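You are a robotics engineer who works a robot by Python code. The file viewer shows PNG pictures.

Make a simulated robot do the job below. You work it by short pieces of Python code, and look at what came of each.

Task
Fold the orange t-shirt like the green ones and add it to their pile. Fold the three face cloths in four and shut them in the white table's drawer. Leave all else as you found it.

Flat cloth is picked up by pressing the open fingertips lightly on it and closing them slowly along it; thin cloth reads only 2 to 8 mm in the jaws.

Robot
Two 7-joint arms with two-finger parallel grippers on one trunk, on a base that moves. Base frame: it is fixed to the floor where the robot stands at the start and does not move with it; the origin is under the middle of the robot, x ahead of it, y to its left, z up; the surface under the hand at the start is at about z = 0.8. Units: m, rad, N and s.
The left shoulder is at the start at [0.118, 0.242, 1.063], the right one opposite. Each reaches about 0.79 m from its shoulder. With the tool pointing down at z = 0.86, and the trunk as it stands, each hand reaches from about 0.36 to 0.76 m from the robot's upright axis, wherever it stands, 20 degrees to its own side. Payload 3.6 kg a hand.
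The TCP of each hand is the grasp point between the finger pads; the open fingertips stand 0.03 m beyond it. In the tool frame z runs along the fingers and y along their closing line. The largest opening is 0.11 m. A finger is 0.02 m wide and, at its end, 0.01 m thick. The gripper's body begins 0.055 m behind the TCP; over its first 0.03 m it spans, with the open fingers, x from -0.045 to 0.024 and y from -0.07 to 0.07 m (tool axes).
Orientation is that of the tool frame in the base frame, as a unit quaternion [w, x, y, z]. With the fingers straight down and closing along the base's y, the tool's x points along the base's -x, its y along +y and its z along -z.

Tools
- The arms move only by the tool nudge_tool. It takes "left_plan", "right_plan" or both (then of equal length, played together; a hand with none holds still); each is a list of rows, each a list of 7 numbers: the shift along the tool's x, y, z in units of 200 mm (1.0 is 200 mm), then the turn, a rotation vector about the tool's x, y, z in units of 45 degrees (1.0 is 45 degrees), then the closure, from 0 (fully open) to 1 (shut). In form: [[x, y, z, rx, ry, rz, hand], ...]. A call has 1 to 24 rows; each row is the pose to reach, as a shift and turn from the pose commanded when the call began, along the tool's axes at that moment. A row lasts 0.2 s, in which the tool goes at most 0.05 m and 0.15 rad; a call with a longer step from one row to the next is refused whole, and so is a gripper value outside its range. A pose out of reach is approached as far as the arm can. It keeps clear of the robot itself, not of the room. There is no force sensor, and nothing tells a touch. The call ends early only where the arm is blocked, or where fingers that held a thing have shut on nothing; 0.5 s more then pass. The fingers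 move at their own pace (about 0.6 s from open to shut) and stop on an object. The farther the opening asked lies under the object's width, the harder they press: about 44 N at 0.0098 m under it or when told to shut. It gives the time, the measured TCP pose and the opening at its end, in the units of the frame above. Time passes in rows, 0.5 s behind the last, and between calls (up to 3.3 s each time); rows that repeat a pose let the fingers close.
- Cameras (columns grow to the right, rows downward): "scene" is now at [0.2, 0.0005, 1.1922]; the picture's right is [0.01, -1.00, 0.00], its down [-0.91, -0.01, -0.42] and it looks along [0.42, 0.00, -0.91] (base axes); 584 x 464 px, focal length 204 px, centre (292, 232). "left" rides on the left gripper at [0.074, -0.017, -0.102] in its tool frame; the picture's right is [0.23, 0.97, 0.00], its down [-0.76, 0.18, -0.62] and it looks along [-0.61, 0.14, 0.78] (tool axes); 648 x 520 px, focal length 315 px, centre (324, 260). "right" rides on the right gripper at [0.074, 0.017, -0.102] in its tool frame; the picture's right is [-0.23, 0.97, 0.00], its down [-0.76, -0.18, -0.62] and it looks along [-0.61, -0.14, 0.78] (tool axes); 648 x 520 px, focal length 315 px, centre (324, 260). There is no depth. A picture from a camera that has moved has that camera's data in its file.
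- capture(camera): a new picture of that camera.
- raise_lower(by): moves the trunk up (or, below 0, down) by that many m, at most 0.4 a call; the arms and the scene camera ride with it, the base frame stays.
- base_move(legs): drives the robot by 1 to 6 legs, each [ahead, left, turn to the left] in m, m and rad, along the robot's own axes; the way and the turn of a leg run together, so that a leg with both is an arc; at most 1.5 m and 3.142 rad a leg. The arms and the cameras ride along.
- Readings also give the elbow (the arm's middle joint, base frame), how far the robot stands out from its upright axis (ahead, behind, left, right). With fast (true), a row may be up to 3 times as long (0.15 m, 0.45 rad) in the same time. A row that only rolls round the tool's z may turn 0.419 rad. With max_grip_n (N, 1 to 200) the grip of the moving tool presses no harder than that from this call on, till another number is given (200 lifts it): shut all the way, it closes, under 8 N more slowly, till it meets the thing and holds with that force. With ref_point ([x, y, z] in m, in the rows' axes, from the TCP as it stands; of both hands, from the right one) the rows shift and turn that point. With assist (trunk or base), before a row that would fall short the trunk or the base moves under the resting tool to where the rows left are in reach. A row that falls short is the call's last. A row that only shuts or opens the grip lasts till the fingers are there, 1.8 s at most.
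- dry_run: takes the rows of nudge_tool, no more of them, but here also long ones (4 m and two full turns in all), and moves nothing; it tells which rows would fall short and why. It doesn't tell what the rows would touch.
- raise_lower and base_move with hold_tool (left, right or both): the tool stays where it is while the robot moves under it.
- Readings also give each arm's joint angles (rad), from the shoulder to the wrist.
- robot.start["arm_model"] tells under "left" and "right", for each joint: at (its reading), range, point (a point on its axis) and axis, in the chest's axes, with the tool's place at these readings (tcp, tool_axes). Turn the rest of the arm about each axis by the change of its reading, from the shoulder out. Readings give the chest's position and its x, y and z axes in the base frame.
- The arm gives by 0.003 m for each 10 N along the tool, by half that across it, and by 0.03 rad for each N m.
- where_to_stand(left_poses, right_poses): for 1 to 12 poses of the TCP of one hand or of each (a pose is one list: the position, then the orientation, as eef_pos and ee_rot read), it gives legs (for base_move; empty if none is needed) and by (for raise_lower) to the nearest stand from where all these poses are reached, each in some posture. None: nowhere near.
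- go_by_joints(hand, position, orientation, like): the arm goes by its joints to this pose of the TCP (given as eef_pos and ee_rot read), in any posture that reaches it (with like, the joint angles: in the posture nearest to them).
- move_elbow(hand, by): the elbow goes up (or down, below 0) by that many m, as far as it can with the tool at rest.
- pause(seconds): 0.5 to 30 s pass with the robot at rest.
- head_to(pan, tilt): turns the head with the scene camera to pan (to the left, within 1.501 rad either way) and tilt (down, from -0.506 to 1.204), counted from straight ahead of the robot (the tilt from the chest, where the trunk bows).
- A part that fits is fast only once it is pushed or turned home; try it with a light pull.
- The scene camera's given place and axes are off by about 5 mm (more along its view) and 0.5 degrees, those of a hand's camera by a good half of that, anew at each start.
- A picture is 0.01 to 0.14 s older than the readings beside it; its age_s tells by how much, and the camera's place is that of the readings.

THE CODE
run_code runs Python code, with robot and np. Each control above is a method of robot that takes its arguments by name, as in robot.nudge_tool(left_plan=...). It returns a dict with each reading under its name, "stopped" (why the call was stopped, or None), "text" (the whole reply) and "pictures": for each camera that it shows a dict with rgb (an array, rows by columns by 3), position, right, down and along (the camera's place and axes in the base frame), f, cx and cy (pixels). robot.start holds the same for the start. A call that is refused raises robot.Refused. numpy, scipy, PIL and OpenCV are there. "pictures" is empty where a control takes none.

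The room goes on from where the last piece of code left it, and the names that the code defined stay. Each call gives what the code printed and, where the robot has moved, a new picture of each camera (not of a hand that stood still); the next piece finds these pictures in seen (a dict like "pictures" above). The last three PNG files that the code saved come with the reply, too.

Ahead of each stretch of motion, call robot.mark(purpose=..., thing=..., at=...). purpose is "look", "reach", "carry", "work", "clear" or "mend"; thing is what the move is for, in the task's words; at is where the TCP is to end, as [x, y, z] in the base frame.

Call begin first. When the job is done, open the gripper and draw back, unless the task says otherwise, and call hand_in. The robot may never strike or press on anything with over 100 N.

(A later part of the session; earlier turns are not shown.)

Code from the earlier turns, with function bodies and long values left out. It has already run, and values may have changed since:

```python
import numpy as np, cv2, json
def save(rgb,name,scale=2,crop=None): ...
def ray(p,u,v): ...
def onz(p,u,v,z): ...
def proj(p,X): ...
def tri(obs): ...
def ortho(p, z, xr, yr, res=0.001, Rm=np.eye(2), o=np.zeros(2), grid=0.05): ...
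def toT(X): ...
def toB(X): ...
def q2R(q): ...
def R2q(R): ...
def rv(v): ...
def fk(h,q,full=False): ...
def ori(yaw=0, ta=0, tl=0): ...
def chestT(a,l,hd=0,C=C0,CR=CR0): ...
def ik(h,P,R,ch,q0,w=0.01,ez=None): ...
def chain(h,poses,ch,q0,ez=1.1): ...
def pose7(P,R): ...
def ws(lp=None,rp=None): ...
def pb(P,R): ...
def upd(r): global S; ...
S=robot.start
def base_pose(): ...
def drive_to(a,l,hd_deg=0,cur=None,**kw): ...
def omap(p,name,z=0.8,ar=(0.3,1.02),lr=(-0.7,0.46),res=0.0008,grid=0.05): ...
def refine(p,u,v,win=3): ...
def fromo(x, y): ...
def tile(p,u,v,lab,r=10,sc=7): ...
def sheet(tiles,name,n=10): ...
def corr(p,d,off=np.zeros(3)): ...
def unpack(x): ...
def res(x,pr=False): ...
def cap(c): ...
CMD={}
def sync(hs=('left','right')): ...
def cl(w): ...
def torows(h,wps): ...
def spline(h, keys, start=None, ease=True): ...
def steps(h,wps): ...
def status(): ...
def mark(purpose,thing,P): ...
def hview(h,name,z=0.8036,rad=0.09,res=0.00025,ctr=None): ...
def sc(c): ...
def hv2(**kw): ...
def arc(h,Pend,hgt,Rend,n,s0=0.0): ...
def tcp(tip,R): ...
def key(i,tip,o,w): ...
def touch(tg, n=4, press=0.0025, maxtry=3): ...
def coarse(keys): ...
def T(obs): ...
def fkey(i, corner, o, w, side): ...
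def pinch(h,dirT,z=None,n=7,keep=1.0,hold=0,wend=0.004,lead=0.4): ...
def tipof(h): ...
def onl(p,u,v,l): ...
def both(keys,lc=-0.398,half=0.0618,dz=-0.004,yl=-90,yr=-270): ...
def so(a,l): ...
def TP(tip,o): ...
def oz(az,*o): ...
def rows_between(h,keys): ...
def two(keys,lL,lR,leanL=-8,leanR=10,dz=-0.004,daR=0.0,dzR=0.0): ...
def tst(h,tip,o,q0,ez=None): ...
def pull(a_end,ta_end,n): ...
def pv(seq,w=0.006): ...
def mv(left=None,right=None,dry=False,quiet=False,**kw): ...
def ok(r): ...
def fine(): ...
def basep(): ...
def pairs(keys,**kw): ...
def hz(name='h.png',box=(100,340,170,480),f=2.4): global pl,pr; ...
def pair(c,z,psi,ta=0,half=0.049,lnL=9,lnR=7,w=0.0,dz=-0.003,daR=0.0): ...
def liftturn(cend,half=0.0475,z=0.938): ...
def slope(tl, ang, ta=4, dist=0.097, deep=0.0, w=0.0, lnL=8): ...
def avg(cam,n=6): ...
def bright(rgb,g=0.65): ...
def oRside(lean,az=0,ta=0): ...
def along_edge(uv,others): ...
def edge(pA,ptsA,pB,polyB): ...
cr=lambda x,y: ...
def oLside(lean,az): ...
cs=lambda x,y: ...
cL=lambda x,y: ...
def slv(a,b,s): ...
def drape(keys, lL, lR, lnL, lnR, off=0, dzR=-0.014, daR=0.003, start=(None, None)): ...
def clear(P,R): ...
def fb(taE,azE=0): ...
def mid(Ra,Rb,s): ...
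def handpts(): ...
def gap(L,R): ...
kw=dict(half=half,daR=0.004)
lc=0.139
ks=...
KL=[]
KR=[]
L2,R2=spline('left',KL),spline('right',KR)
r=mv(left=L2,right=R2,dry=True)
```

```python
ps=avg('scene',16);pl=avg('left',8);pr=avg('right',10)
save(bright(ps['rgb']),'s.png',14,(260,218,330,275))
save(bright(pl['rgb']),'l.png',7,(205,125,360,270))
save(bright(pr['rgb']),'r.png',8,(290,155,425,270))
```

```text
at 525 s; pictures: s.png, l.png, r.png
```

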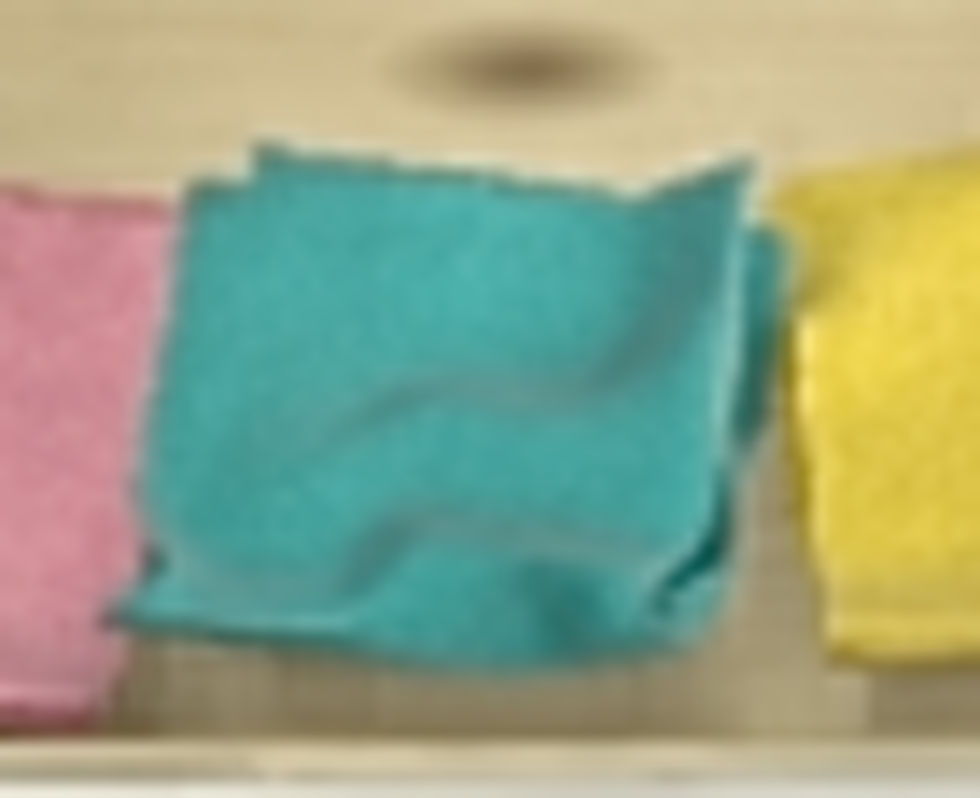

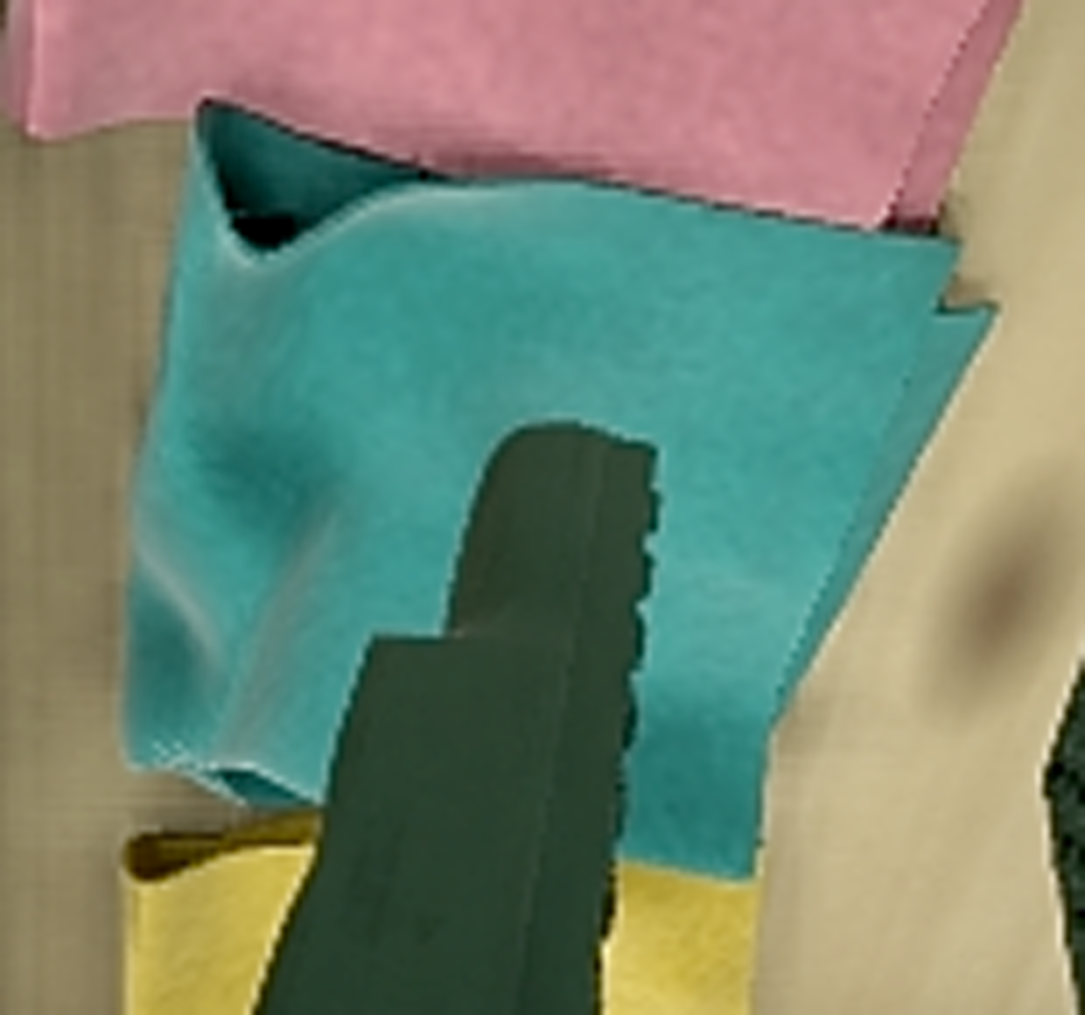

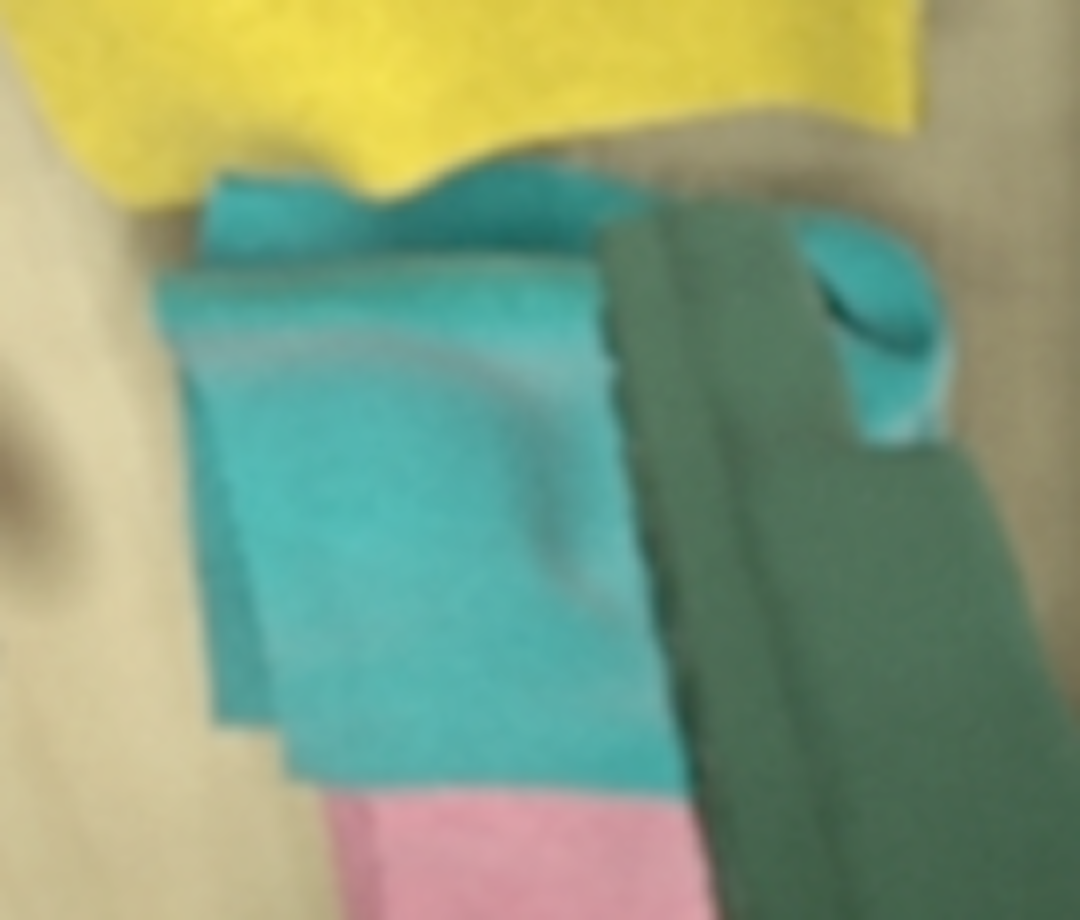

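```python
cs=lambda x,y:(260+x/14,218+y/14);cL=lambda x,y:(205+x/7,125+y/7);cR=lambda x,y:(290+x/8,155+y/8)
def pt(nm,*obs):
    X_,e=T(list(obs));print(nm,np.round(X_,4),np.round(np.abs(np.array(e)).max(),1))
pt('near-left low',(ps,*cs(108,620)),(pl,*cL(205,100)))
pt('far-left top',(ps,*cs(188,188)),(pl,*cL(960,240)),(pr,*cR(290,778)))
pt('far-left inner',(ps,*cs(255,145)),(pl,*cL(998,306)),(pr,*cR(213,725)))
pt('far-right top',(ps,*cs(750,160)),(pl,*cL(752,880)),(pr,*cR(155,278)))
pt('far-right bottom',(ps,*cs(778,228)),(pr,*cR(220,175)))
pt('near-right',(ps,*cs(700,640)),(pr,*cR(880,230)))
pt('right ridge',(ps,*cs(680,565)),(pl,*cL(245,762)))
pt('notch end',(ps,*cs(655,610)),(pr,*cR(922,348)))
for uv in[(165,555),(180,575)]: pt('left ridge top',(ps,*cs(*uv)),(pl,*cL(255,255)))
pt('pink far right',(ps,*cs(175,212)),(pl,*cL(935,228)))
```

```text
near-left low [0.1869 0.2164 0.7137] 0.3
far-left top [0.2954 0.204  0.7043] 2.5
far-left inner [0.3069 0.1911 0.7021] 1.5
far-right top [0.286  0.0858 0.7232] 2.3
far-right bottom [0.2799 0.0819 0.7041] 1.1
near-right [0.1891 0.105  0.7016] 1.0
right ridge [0.196  0.1085 0.7194] 1.1
notch end [0.1859 0.1142 0.7181] 0.1
left ridge top [0.1924 0.2048 0.7289] 0.3
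left ridge top [0.1922 0.202  0.7233] 1.2
pink far right [0.2857 0.208  0.7104] 2.4
at 525 s; pictures: none, as the robot has not moved
```

```python
kw2=dict(half=0.043,daR=0.004,lnL=10,lnR=9)
lp=0.146
KL=[key(4,(0.232,0.215,0.80),(-90,6,-10),0.045)];KR=[key(4,(0.24,0.07,0.805),(-270,3,9),0.047)]
for i,c,z,psi,ta,w in[(8,(0.24,lp),0.729,-90,0,0.05),(10,(0.2345,lp),0.714,-90,0,0.061),(12,(0.229,lp),0.699,-90,0,0.072),(13,(0.229,lp),0.698,-90,0,0.072)]:
    l_,r_=pair(c,z,psi,ta,w=w,**kw2);KL.append(key(i,*l_));KR.append(key(i,*r_))
L2,R2=spline('left',KL),spline('right',KR)
print(min(gap(L2,R2)))
r=mv(left=L2,right=R2,dry=True);print(r['text'][:400])
if ok(r):
    mark('work','teal face cloth: smooth the fold',L2[-1][0])
    mv(left=L2,right=R2);status()
    ps=avg('scene',4);save(bright(ps['rgb']),'s.png',5,(210,150,390,320));hz('h.png',(60,350,60,600),1.4)
```

```text
0.022
left 13 max step [0.027 0.044]
right 13 max step [0.038 0.022]
every row is in reach
every row is in reach
left P [0.2302 0.1939 0.7367] dev mm [ 1.2 -0.3  9.2] rot dev [-0.2 -0.1  0.1] w 0.0716 q [0.967, 0.197, -0.862, 1.667, 1.6, -2.267, 0.239] elb [0.06 0.44 0.84]
right P [0.2345 0.0985 0.7316] dev mm [1.5 0.2 7. ] rot dev [ 0.  -1.   0.1] w 0.0723 q [1.667, 0.447, -1.805, 1.703, -2.128, 1.337, 2.485] elb [ 0.13 -0.19  1.  ]
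t 528.1 stopped None chest [-0.1755  0.1621  1.0695]
left P [0.2302 0.1939 0.7367] dev mm [ 1.2 -0.3  9.2] rot dev [-0.2 -0.1  0.1] w 0.0716 q [0.967, 0.197, -0.862, 1.667, 1.6, -2.267, 0.239] elb [0.06 0.44 0.84]
right P [0.2345 0.0985 0.7316] dev mm [1.5 0.2 7. ] rot dev [ 0.  -1.   0.1] w 0.0723 q [1.667, 0.447, -1.805, 1.703, -2.128, 1.337, 2.485] elb [ 0.13 -0.19  1.  ]
t 528.1 stopped None chest [-0.1755  0.1621  1.0695]
at 528 s; pictures: scene, right, left, s.png, h.png
```

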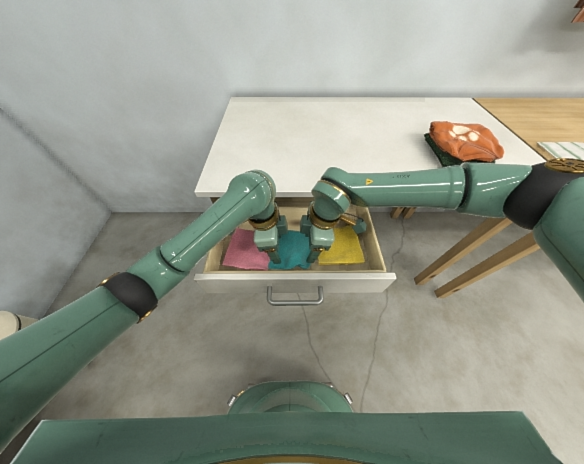

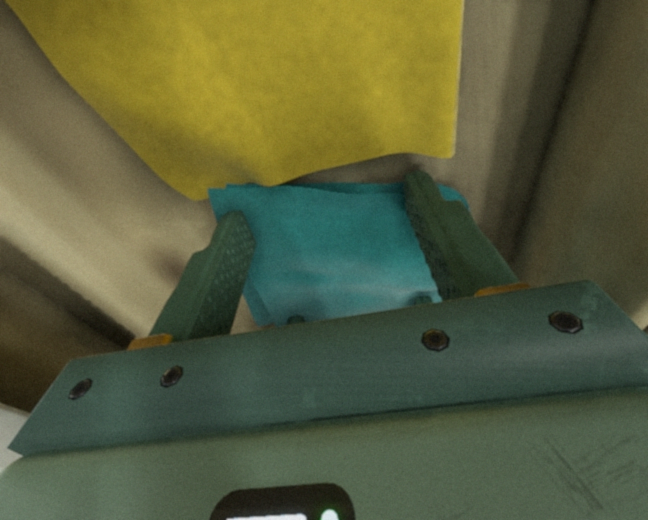

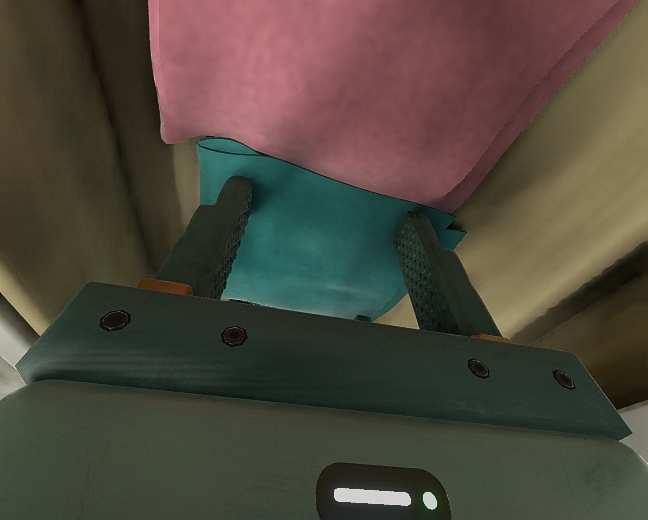

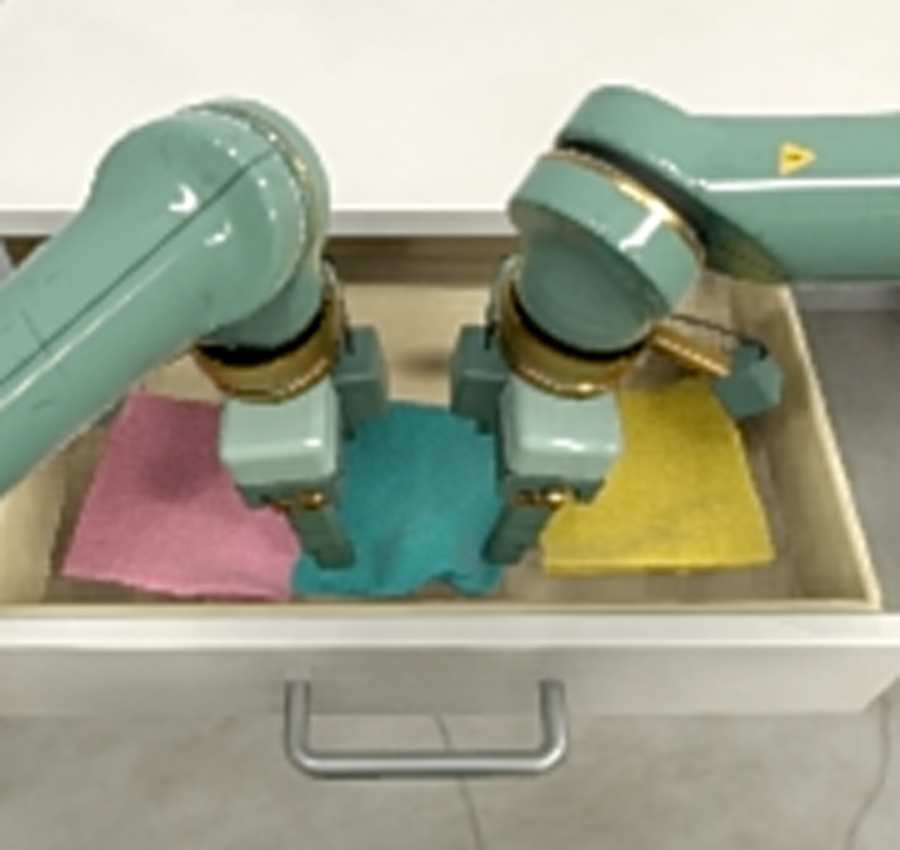

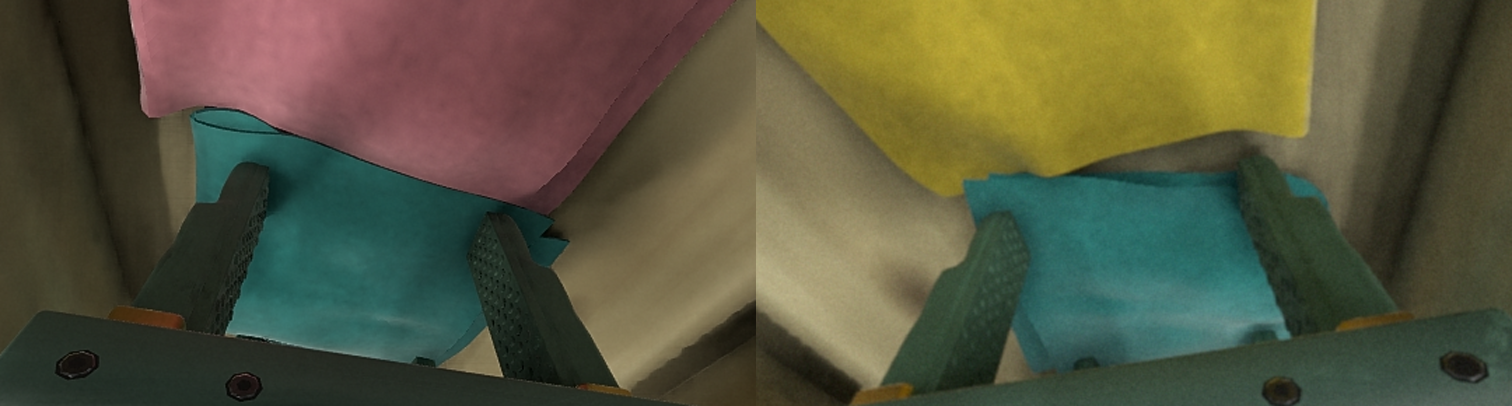

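```python
tl,tr=tipof('left'),tipof('right');RL,RR=CMD['left'][1],CMD['right'][1]
L2=spline('left',[key(3,tl+[0,0,0.045],RL,0.072),key(6,tl+[0,0.012,0.11],RL,0.062),key(11,(0.215,0.28,0.875),(-90,20,-9),0.035)])
R2=spline('right',[key(3,tr+[0,0,0.045],RR,0.072),key(6,tr+[0,-0.02,0.115],RR,0.072),key(11,(0.235,-0.04,0.90),(-270,8,9),0.072)])
r=mv(left=L2,right=R2,dry=True);print(r['text'][:400])
if ok(r):
    mark('clear','teal face cloth',L2[-1][0])
    mv(left=L2,right=R2);status()
    ps=avg('scene',12);pl=avg('left',6);pr=avg('right',8)
    save(bright(ps['rgb']),'s.png',7,(210,205,380,290))
    save(bright(pl['rgb']),'l.png',3,(150,0,420,320))
    save(bright(pr['rgb']),'r.png',3,(200,20,470,330))
```

```text
left 11 max step [0.026 0.07 ]
right 11 max step [0.038 0.028]
every row is in reach
every row is in reach
left P [0.2052 0.2854 0.9034] dev mm [0.4 0.8 0.6] rot dev [-0.1 -0.1 -0.1] w 0.035 q [1.279, 0.585, -0.873, 2.267, 2.002, -2.456, 0.691] elb [0.09 0.56 0.93]
right P [ 0.2307 -0.0443  0.9298] dev mm [-0.2  0.4  0.5] rot dev [ 0.1 -0.   0.1] w 0.0723 q [2.122, 0.949, -1.726, 2.051, -1.932, 1.616, 2.18] elb [ 0.04 -0.32  1.11]
t 530.9 stopped None chest [-0.1728  0.162   1.0682]
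left P [0.2052 0.2854 0.9034] dev mm [0.4 0.8 0.6] rot dev [-0.1 -0.1 -0.1] w 0.035 q [1.279, 0.585, -0.873, 2.267, 2.002, -2.456, 0.691] elb [0.09 0.56 0.93]
right P [ 0.2307 -0.0443  0.9298] dev mm [-0.2  0.4  0.5] rot dev [ 0.1 -0.   0.1] w 0.0723 q [2.122, 0.949, -1.726, 2.051, -1.932, 1.616, 2.18] elb [ 0.04 -0.32  1.11]
t 530.9 stopped None chest [-0.1728  0.162   1.0682]
at 531 s; pictures: scene, right, left, s.png, l.png, r.png
```

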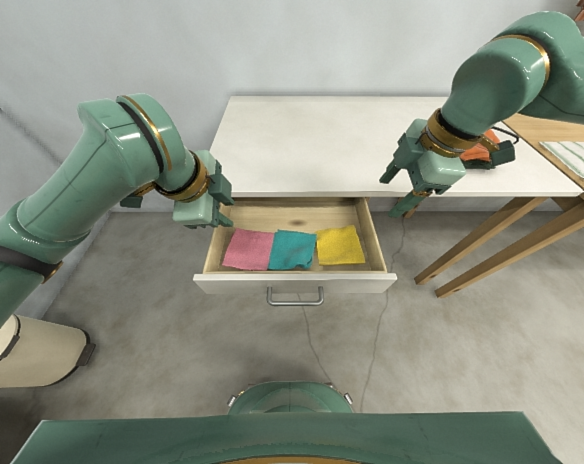

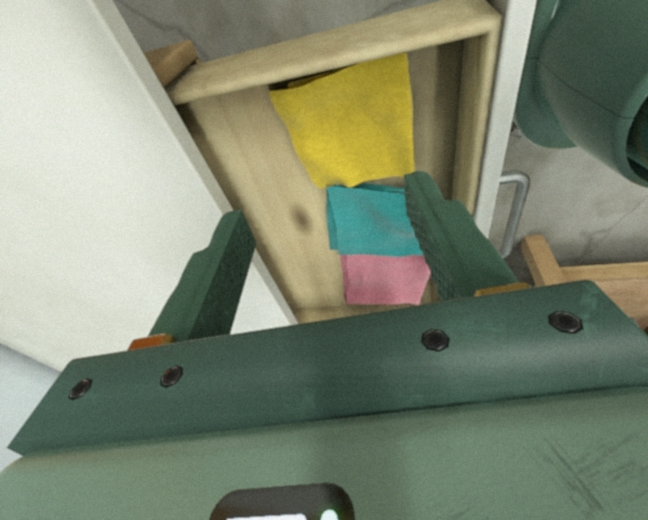

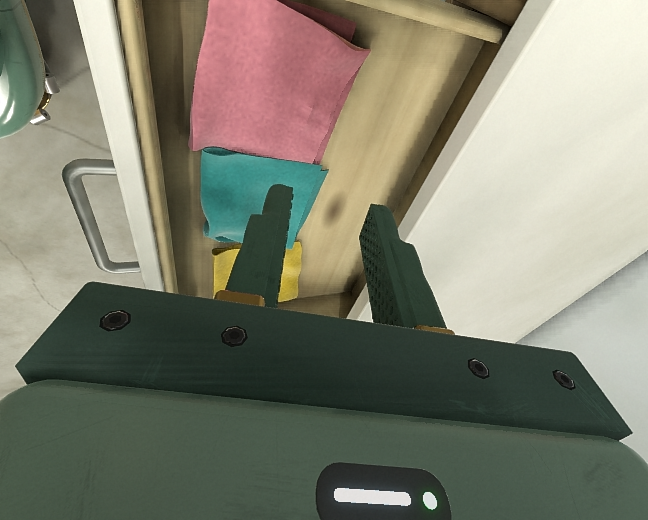

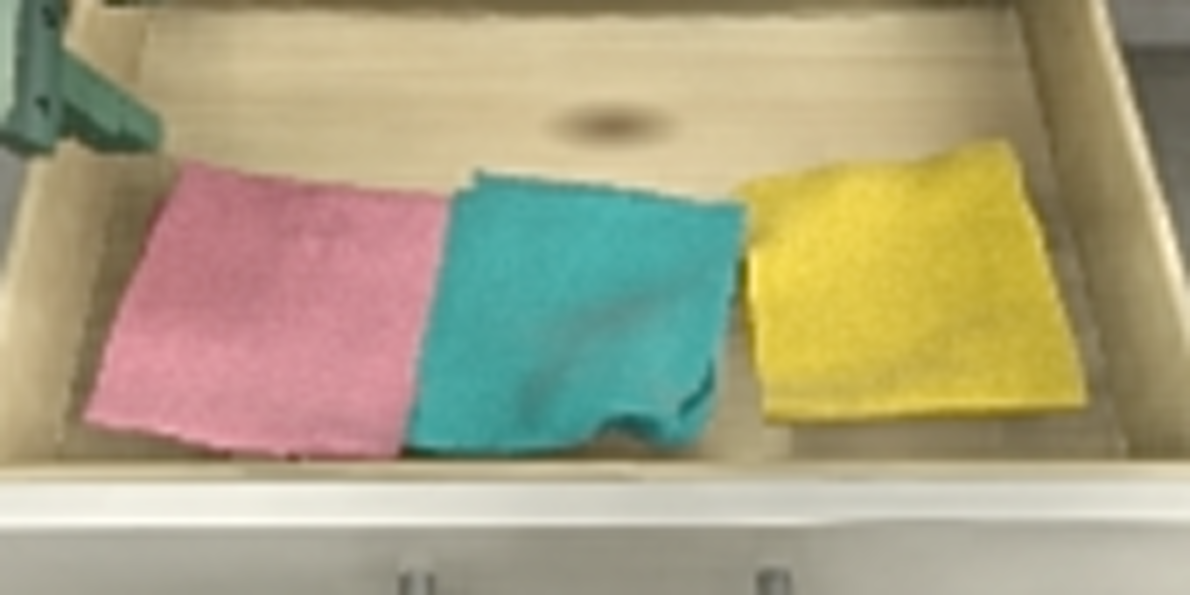

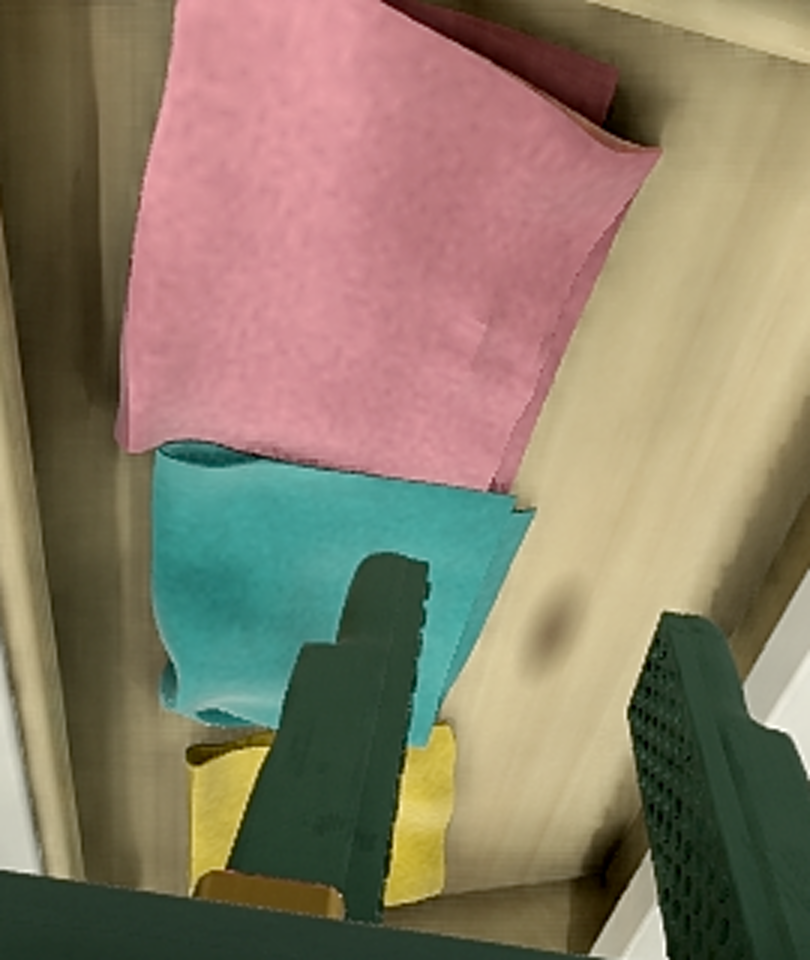

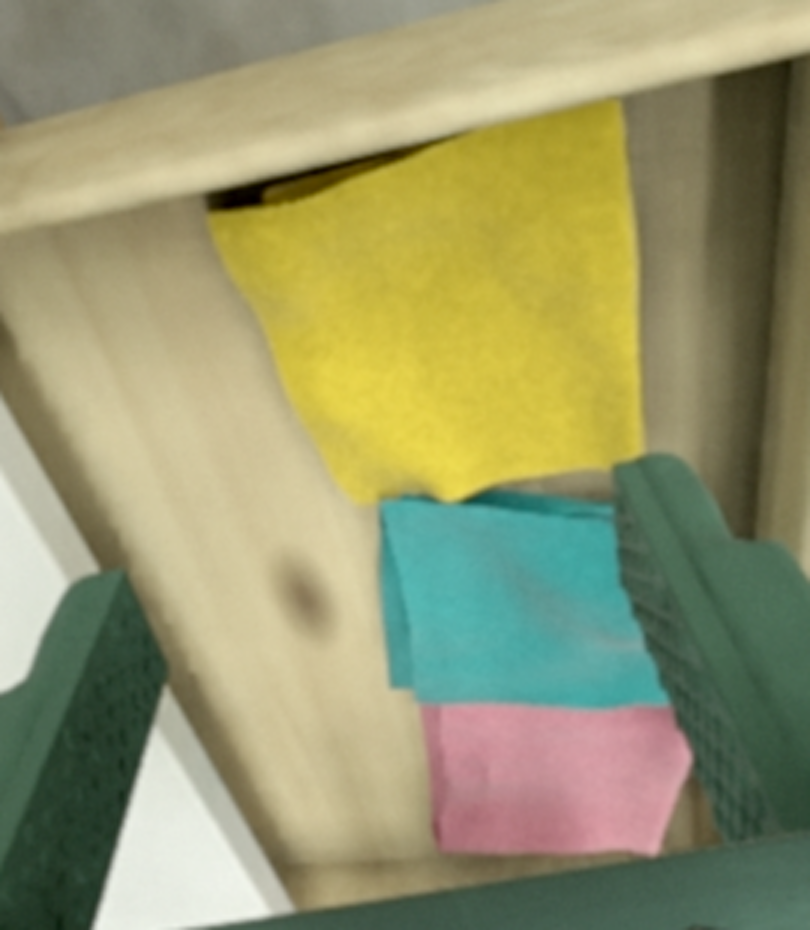

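```python
cs=lambda x,y:(210+x/7,205+y/7);cL=lambda x,y:(150+x/3,y/3);cR=lambda x,y:(200+x/3,20+y/3)
pt('Y far-right top',(ps,*cs(1005,140)),(pr,*cR(208,210)),(pl,*cL(445,893)))
pt('Y far-left',(ps,*cs(738,188)),(pr,*cR(358,503)),(pl,*cL(453,725)))
pt('Y wave',(ps,*cs(750,255)),(pr,*cR(452,502)))
pt('Y near-left',(ps,*cs(765,418)),(pl,*cL(188,755)))
pt('Y near-right',(ps,*cs(1087,403)),(pr,*cR(622,100)))
pt('P far-left top',(ps,*cs(185,160)),(pl,*cL(660,150)),(pr,*cR(440,850)))
pt('P near-left',(ps,*cs(85,420)),(pr,*cR(657,855)))
pt('P near-right',(ps,*cs(402,452)),(pl,*cL(122,450)))
pt('T far-left',(ps,*cs(455,190)),(pl,*cL(515,495)),(pr,*cR(415,700)))
pt('T far-right',(ps,*cs(745,205)),(pl,*cL(430,745)),(pr,*cR(397,503)))
pt('T near-left',(ps,*cs(408,445)),(pl,*cL(157,450)))
pt('T near-right',(ps,*cs(692,440)),(pl,*cL(163,708)))
pt('T arch',(ps,*cs(625,415)),(pl,*cL(172,665)))
pt('knot in floor',(ps,*cs(612,125)),(pl,*cL(550,627)),(pr,*cR(305,598)))
```

```text
Y far-right top [ 0.3078 -0.0344  0.7168] 2.5
Y far-left [0.2915 0.0817 0.7058] 0.8
Y wave [0.2534 0.0816 0.7121] 0.8
Y near-left [0.1795 0.0814 0.7146] 0.8
Y near-right [ 0.1858 -0.0398  0.7128] 1.4
P far-left top [0.3002 0.3127 0.7156] 2.8
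P near-left [0.183  0.3371 0.7085] 0.3
P near-right [0.1629 0.2154 0.7204] 0.1
T far-left [0.2918 0.1996 0.7048] 2.1
T far-right [0.2768 0.0799 0.7141] 2.3
T near-left [0.1708 0.2134 0.7136] 2.0
T near-right [0.1706 0.1091 0.7155] 1.1
T arch [0.1754 0.1347 0.7221] 0.8
knot in floor [0.3285 0.1325 0.6996] 1.2
at 531 s; pictures: none, as the robot has not moved
```

```python
oH=ori(-90,38,0);zH=oH[:,2]
bar=np.array([0.079,0.144,0.726])
for ab in(-0.37,-0.39,-0.41):
    off=np.array([-0.2733-ab,0,0])
    g0=bar+0.013*zH+off
    K=[key(6,g0-0.085*zH+[0.015,0.035,0.01],ori(-90,32,-3),0.03),key(9,g0-0.04*zH,oH,0.03),key(12,g0,oH,0.03),key(24,g0+[0.248,0,0],oH,0.03)]
    L2=spline('left',K)
    print(ab,mv(left=L2,dry=True)['text'][:400])
save(ps['rgb'],'s.png',8,(250,270,340,320))
save(pl['rgb'],'l.png',5,(40,140,180,290))
```

```text
left 24 max step [0.031 0.039]
every row is in reach
-0.37 every row is in reach
left 24 max step [0.029 0.039]
every row is in reach
-0.39 every row is in reach
left 24 max step [0.028 0.039]
every row is in reach
-0.41 every row is in reach
at 531 s; pictures: scene, s.png, l.png
```

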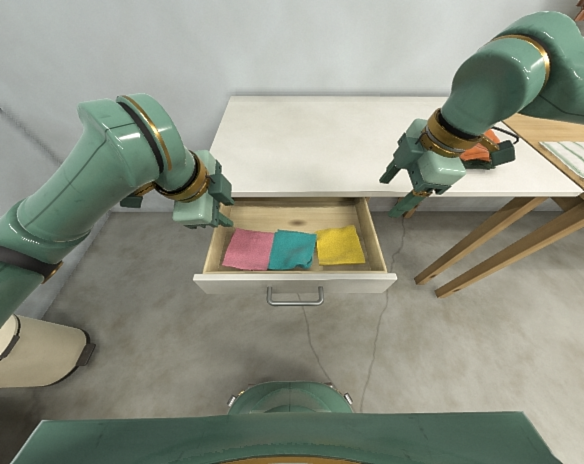

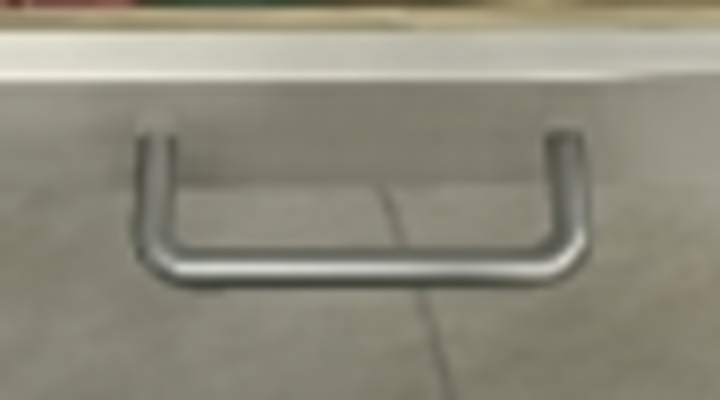

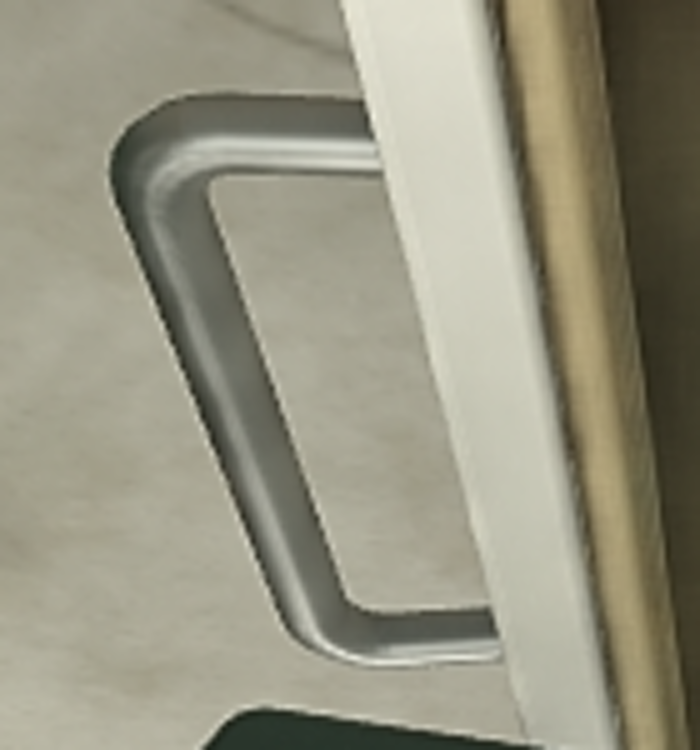

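```python
A_,e1=T([(ps,250+157/8,270+268/8),(pl,40+140/5,140+132/5)]);B_,e2=T([(ps,250+567/8,270+268/8),(pl,40+328/5,140+640/5)])
print(A_,B_,e1,e2)
bar=(A_+B_)/2
mark('reach','drawer handle',bar-0.017*zH)
drive_to(-0.385,0.162,0);sync()
CMD['left']=(CMD['left'][0],CMD['left'][1],cl(0.035));CMD['right']=(CMD['right'][0],CMD['right'][1],cl(0.072))
g0=bar+0.013*zH
L2=spline('left',[key(6,g0-0.085*zH+[0.015,0.035,0.01],ori(-90,32,-3),0.03),key(10,g0-0.04*zH,oH,0.03)])
r=mv(left=L2,dry=True);print(r['text'][:300])
if ok(r) and np.linalg.norm(bar-[0.079,0.144,0.726])<0.012:
    mv(left=L2);status()
    ps=avg('scene',4);pl=avg('left',4)
    im=pl['rgb'].copy()
    for X_ in(A_,B_,bar):
        u=proj(pl,toB(X_));cv2.circle(im,(int(round(u[0])),int(round(u[1]))),2,(255,0,0),-1)
    save(im,'l.png',2.5,(150,0,500,340))
```

```text
[0.0764 0.2035 0.731 ] [0.0755 0.0884 0.7336] [array([ 0.3, -0.5]), array([-1.8, -1. ])] [array([ 0.4, -0.8]), array([-2.1, -0.9])]
stopped None pos [-0.3853  0.1644  0.    ] hd 0.06072282300246481
left 10 max step [0.03  0.039]
every row is in reach
every row is in reach
left P [0.0405 0.146  0.7774] dev mm [-0.4  0.1  0.2] rot dev [ 0.3 -0.1 -0.1] w 0.029 q [1.312, 0.155, -1.644, 2.112, 1.332, -2.454, 1.152] elb [0.   0.42 0.9 ]
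right P [ 0.1203 -0.0453  0.9292] dev mm [-0.5 -0.1  0.3] rot dev [0. 0. 0.] w 0.0723 q [2.121, 0.948, -1.728, 2.051, -1.934, 1.614, 2.182] elb [-0.07 -0.32  1.12]
t 534.9 stopped None chest [-0.2841  0.1613  1.0689]
left P [0.0405 0.146  0.7774] dev mm [-0.4  0.1  0.2] rot dev [ 0.3 -0.1 -0.1] w 0.029 q [1.312, 0.155, -1.644, 2.112, 1.332, -2.454, 1.152] elb [0.   0.42 0.9 ]
right P [ 0.1203 -0.0453  0.9292] dev mm [-0.5 -0.1  0.3] rot dev [0. 0. 0.] w 0.0723 q [2.121, 0.948, -1.728, 2.051, -1.934, 1.614, 2.182] elb [-0.07 -0.32  1.12]
t 534.9 stopped None chest [-0.2841  0.1613  1.0689]
at 535 s; pictures: scene, right, left, l.png
```

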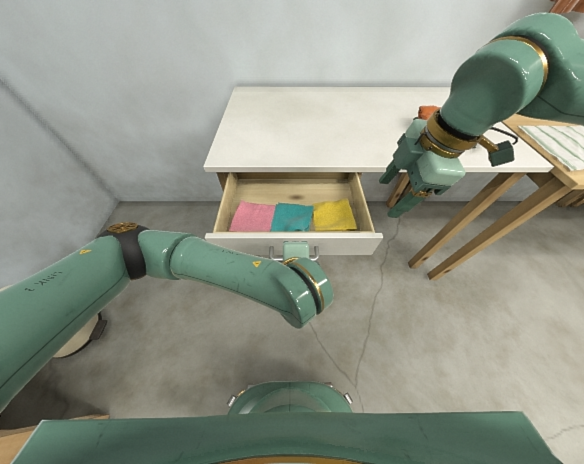

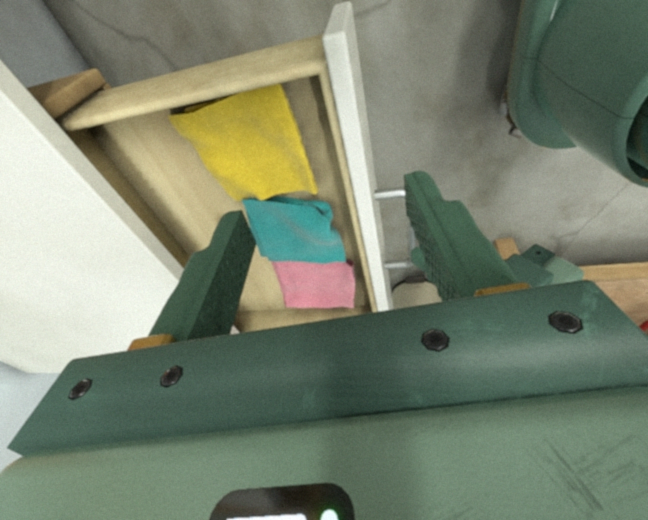

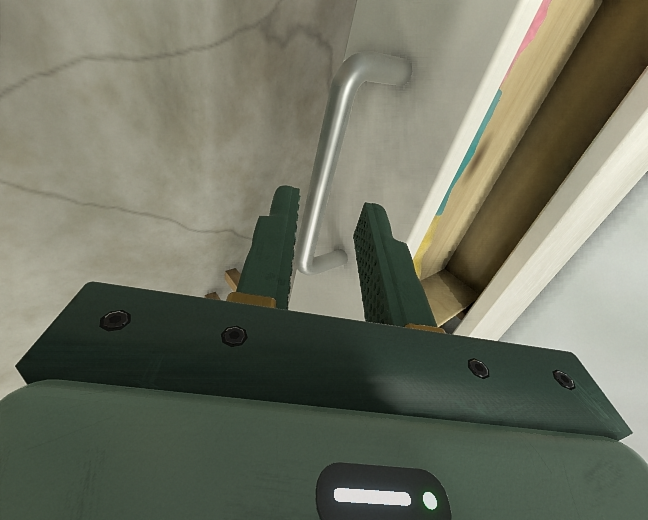

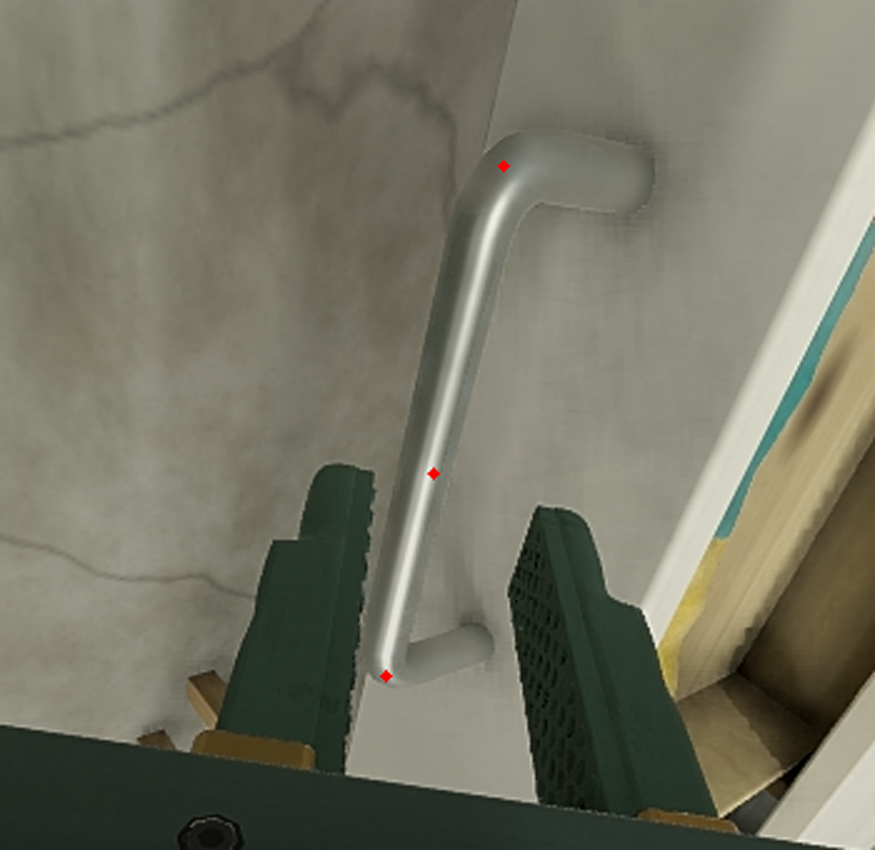

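```python
g0=bar+0.015*zH
L1=spline('left',[key(4,g0,oH,0.026)]);L1+=[(L1[-1][0],oH,1.0)]
mv(left=L1);print('grip',S['left_grip_width']);status()
if 0.006<S['left_grip_width']<0.014 and fine():
    L2=spline('left',[key(4,g0+[0.045,0,0],oH,0),key(12,g0+[0.195,0,0],oH,0),key(16,g0+[0.234,0,0],oH,0),key(19,g0+[0.244,0,0],oH,0)])
    mark('work','drawer',L2[-1][0])
    mv(left=L2);status();print('travel',toT(S['left_eef_pos'])[0]-L1[-1][0][0])
    ps=avg('scene',4);pl=avg('left',3);pr=avg('right',3)
    save(ps['rgb'],'s.png',5,(190,130,400,260))
```

```text
left P [0.0647 0.146  0.7424] dev mm [-2.   0.1 -1.7] rot dev [0.1 0.3 0.1] w 0.0116 q [1.293, 0.18, -1.679, 1.993, 1.122, -2.203, 0.958] elb [-0.    0.43  0.9 ]
right P [ 0.1201 -0.0451  0.9294] dev mm [-0.7  0.2  0.5] rot dev [0. 0. 0.] w 0.0723 q [2.121, 0.949, -1.728, 2.051, -1.934, 1.614, 2.182] elb [-0.07 -0.32  1.12]
t 536.6 stopped None chest [-0.2841  0.1613  1.0689]
grip 0.0116
left P [0.0647 0.146  0.7424] dev mm [-2.   0.1 -1.7] rot dev [0.1 0.3 0.1] w 0.0116 q [1.293, 0.18, -1.679, 1.993, 1.122, -2.203, 0.958] elb [-0.    0.43  0.9 ]
right P [ 0.1201 -0.0451  0.9294] dev mm [-0.7  0.2  0.5] rot dev [0. 0. 0.] w 0.0723 q [2.121, 0.949, -1.728, 2.051, -1.934, 1.614, 2.182] elb [-0.07 -0.32  1.12]
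t 536.6 stopped None chest [-0.2841  0.1613  1.0689]
left P [0.3057 0.1431 0.7425] dev mm [-5.  -2.8 -1.6] rot dev [-0.3  0.4 -0.2] w 0.0116 q [1.485, 0.009, -1.557, 1.042, 0.991, -1.318, 0.054] elb [0.03 0.38 0.95]
right P [ 0.1199 -0.0453  0.9294] dev mm [-0.9 -0.1  0.5] rot dev [ 0.  -0.2 -0. ] w 0.0723 q [2.124, 0.949, -1.726, 2.051, -1.932, 1.616, 2.182] elb [-0.07 -0.32  1.11]
t 540.7 stopped None chest [-0.2839  0.1608  1.0679]
left P [0.3057 0.1431 0.7425] dev mm [-5.  -2.8 -1.6] rot dev [-0.3  0.4 -0.2] w 0.0116 q [1.485, 0.009, -1.557, 1.042, 0.991, -1.318, 0.054] elb [0.03 0.38 0.95]
right P [ 0.1199 -0.0453  0.9294] dev mm [-0.9 -0.1  0.5] rot dev [ 0.  -0.2 -0. ] w 0.0723 q [2.124, 0.949, -1.726, 2.051, -1.932, 1.616, 2.182] elb [-0.07 -0.32  1.11]
t 540.7 stopped None chest [-0.2839  0.1608  1.0679]
travel 0.2389805992916017
at 541 s; pictures: scene, left, s.png
```

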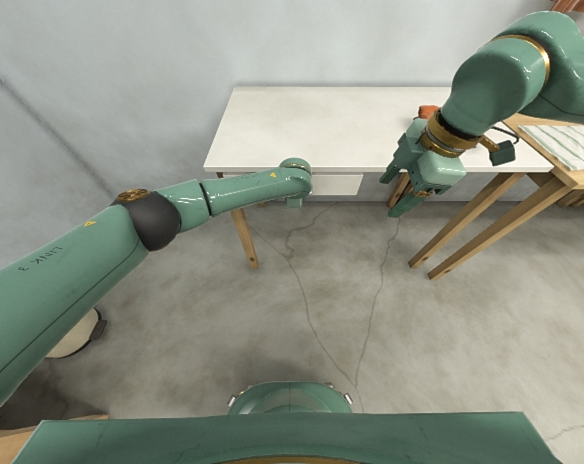

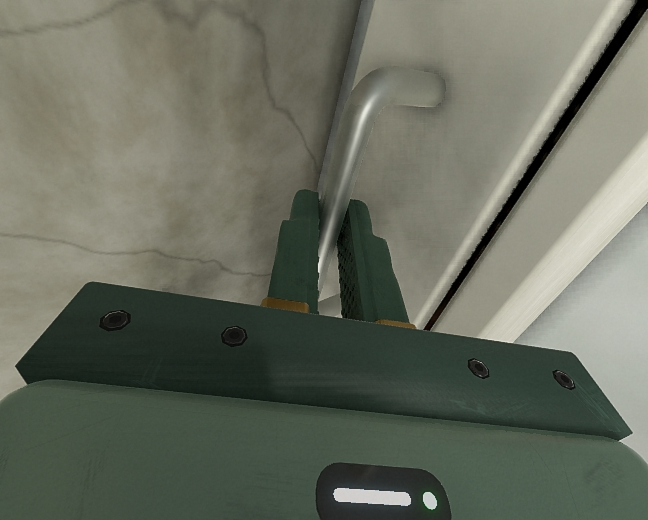

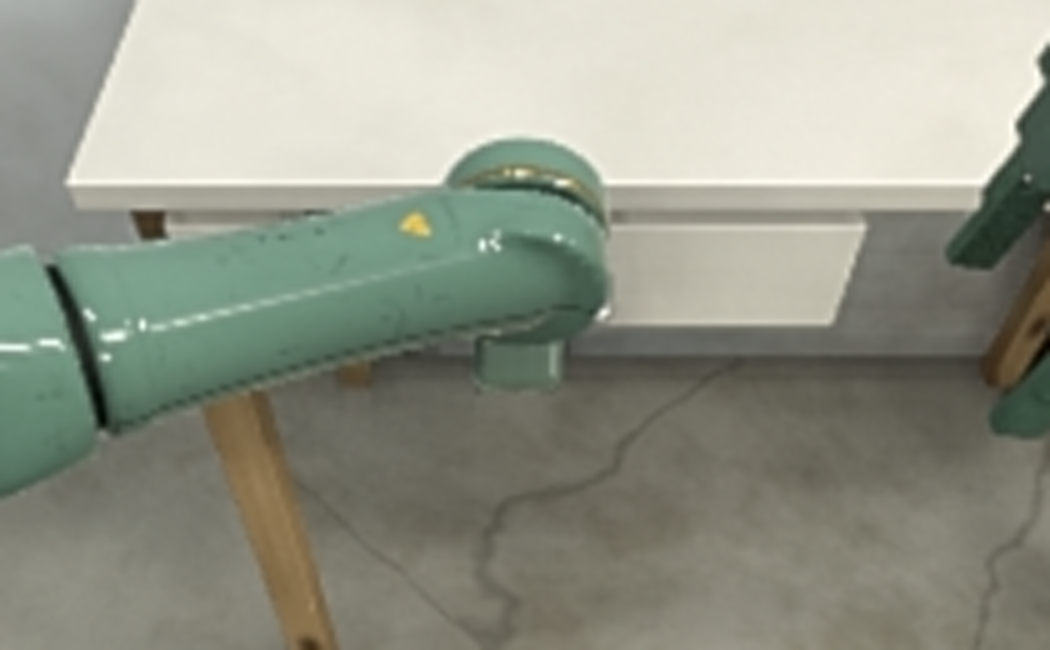

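```python
P,R,g=CMD['left'];a0=toT(S['left_eef_pos'])[0]
mv(left=[(P+[0.003,-0.001,0],R,1.0),(P+[0.006,-0.002,0],R,1.0)])
print('moved',toT(S['left_eef_pos'])[0]-a0);status()
```

```text
left P [0.3074 0.1432 0.7428] dev mm [-9.3 -0.8 -1.3] rot dev [-0.4  0.6 -0.2] w 0.0116 q [1.485, -0.003, -1.553, 1.014, 0.995, -1.306, 0.037] elb [0.03 0.37 0.95]
right P [ 0.1186 -0.0446  0.9301] dev mm [-2.2  0.6  1.2] rot dev [-0.1 -0.1 -0. ] w 0.0723 q [2.122, 0.949, -1.726, 2.051, -1.932, 1.616, 2.182] elb [-0.07 -0.32  1.11]
t 541.4 stopped None chest [-0.2854  0.1617  1.0679]
moved 0.0016760769922106733
left P [0.3074 0.1432 0.7428] dev mm [-9.3 -0.8 -1.3] rot dev [-0.4  0.6 -0.2] w 0.0116 q [1.485, -0.003, -1.553, 1.014, 0.995, -1.306, 0.037] elb [0.03 0.37 0.95]
right P [ 0.1186 -0.0446  0.9301] dev mm [-2.2  0.6  1.2] rot dev [-0.1 -0.1 -0. ] w 0.0723 q [2.122, 0.949, -1.726, 2.051, -1.932, 1.616, 2.182] elb [-0.07 -0.32  1.11]
t 541.4 stopped None chest [-0.2854  0.1617  1.0679]
at 541 s; pictures: scene
```

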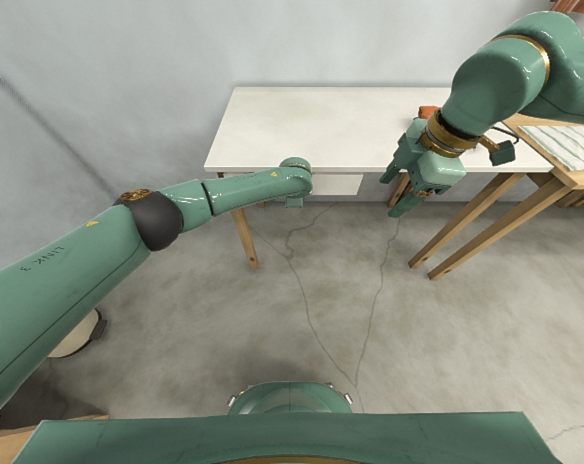

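```python
t0=tipof('left')+[-0.007,0,-0.001]
L2=spline('left',[key(1,t0,oH,0.016),key(3,t0-0.002*zH,oH,0.028),key(7,t0-0.055*zH,oH,0.03),key(16,(0.13,0.36,0.86),ori(-70,22,0),0.07)])
R2=spline('right',[key(16,(0.06,-0.16,0.82),ori(-290,16,0),0.075)])
r=mv(left=L2,right=R2,dry=True);print(r['text'][:400])
if ok(r):
    mark('clear','drawer handle',L2[-1][0])
    mv(left=L2,right=R2);status()
    ps=avg('scene',10);pl=avg('left',3);pr=avg('right',3)
    save(ps['rgb'],'s.png',3.4,(170,60,584,290))
```

```text
left 16 max step [0.043 0.05 ]
right 16 max step [0.013 0.024]
every row is in reach
every row is in reach
left P [0.1187 0.3597 0.8877] dev mm [-0.1 -0.3 -0.1] rot dev [ 0.1 -0.2  0.2] w 0.0696 q [1.689, 0.902, -1.389, 2.239, 1.775, -1.923, 0.707] elb [-0.05  0.63  1.03]
right P [ 0.0515 -0.1604  0.8491] dev mm [-0.3 -0.4  0.3] rot dev [ 0.2 -0.2  0.1] w 0.0752 q [1.984, 1.401, -1.847, 2.386, -2.356, 1.553, 2.496] elb [-0.18 -0.38  1.07]
t 545.2 stopped None chest [-0.2841  0.1613  1.0689]
left P [0.1187 0.3597 0.8877] dev mm [-0.1 -0.3 -0.1] rot dev [ 0.1 -0.2  0.2] w 0.0696 q [1.689, 0.902, -1.389, 2.239, 1.775, -1.923, 0.707] elb [-0.05  0.63  1.03]
right P [ 0.0515 -0.1604  0.8491] dev mm [-0.3 -0.4  0.3] rot dev [ 0.2 -0.2  0.1] w 0.0752 q [1.984, 1.401, -1.847, 2.386, -2.356, 1.553, 2.496] elb [-0.18 -0.38  1.07]
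t 545.2 stopped None chest [-0.2841  0.1613  1.0689]
at 545 s; pictures: scene, right, left, s.png
```

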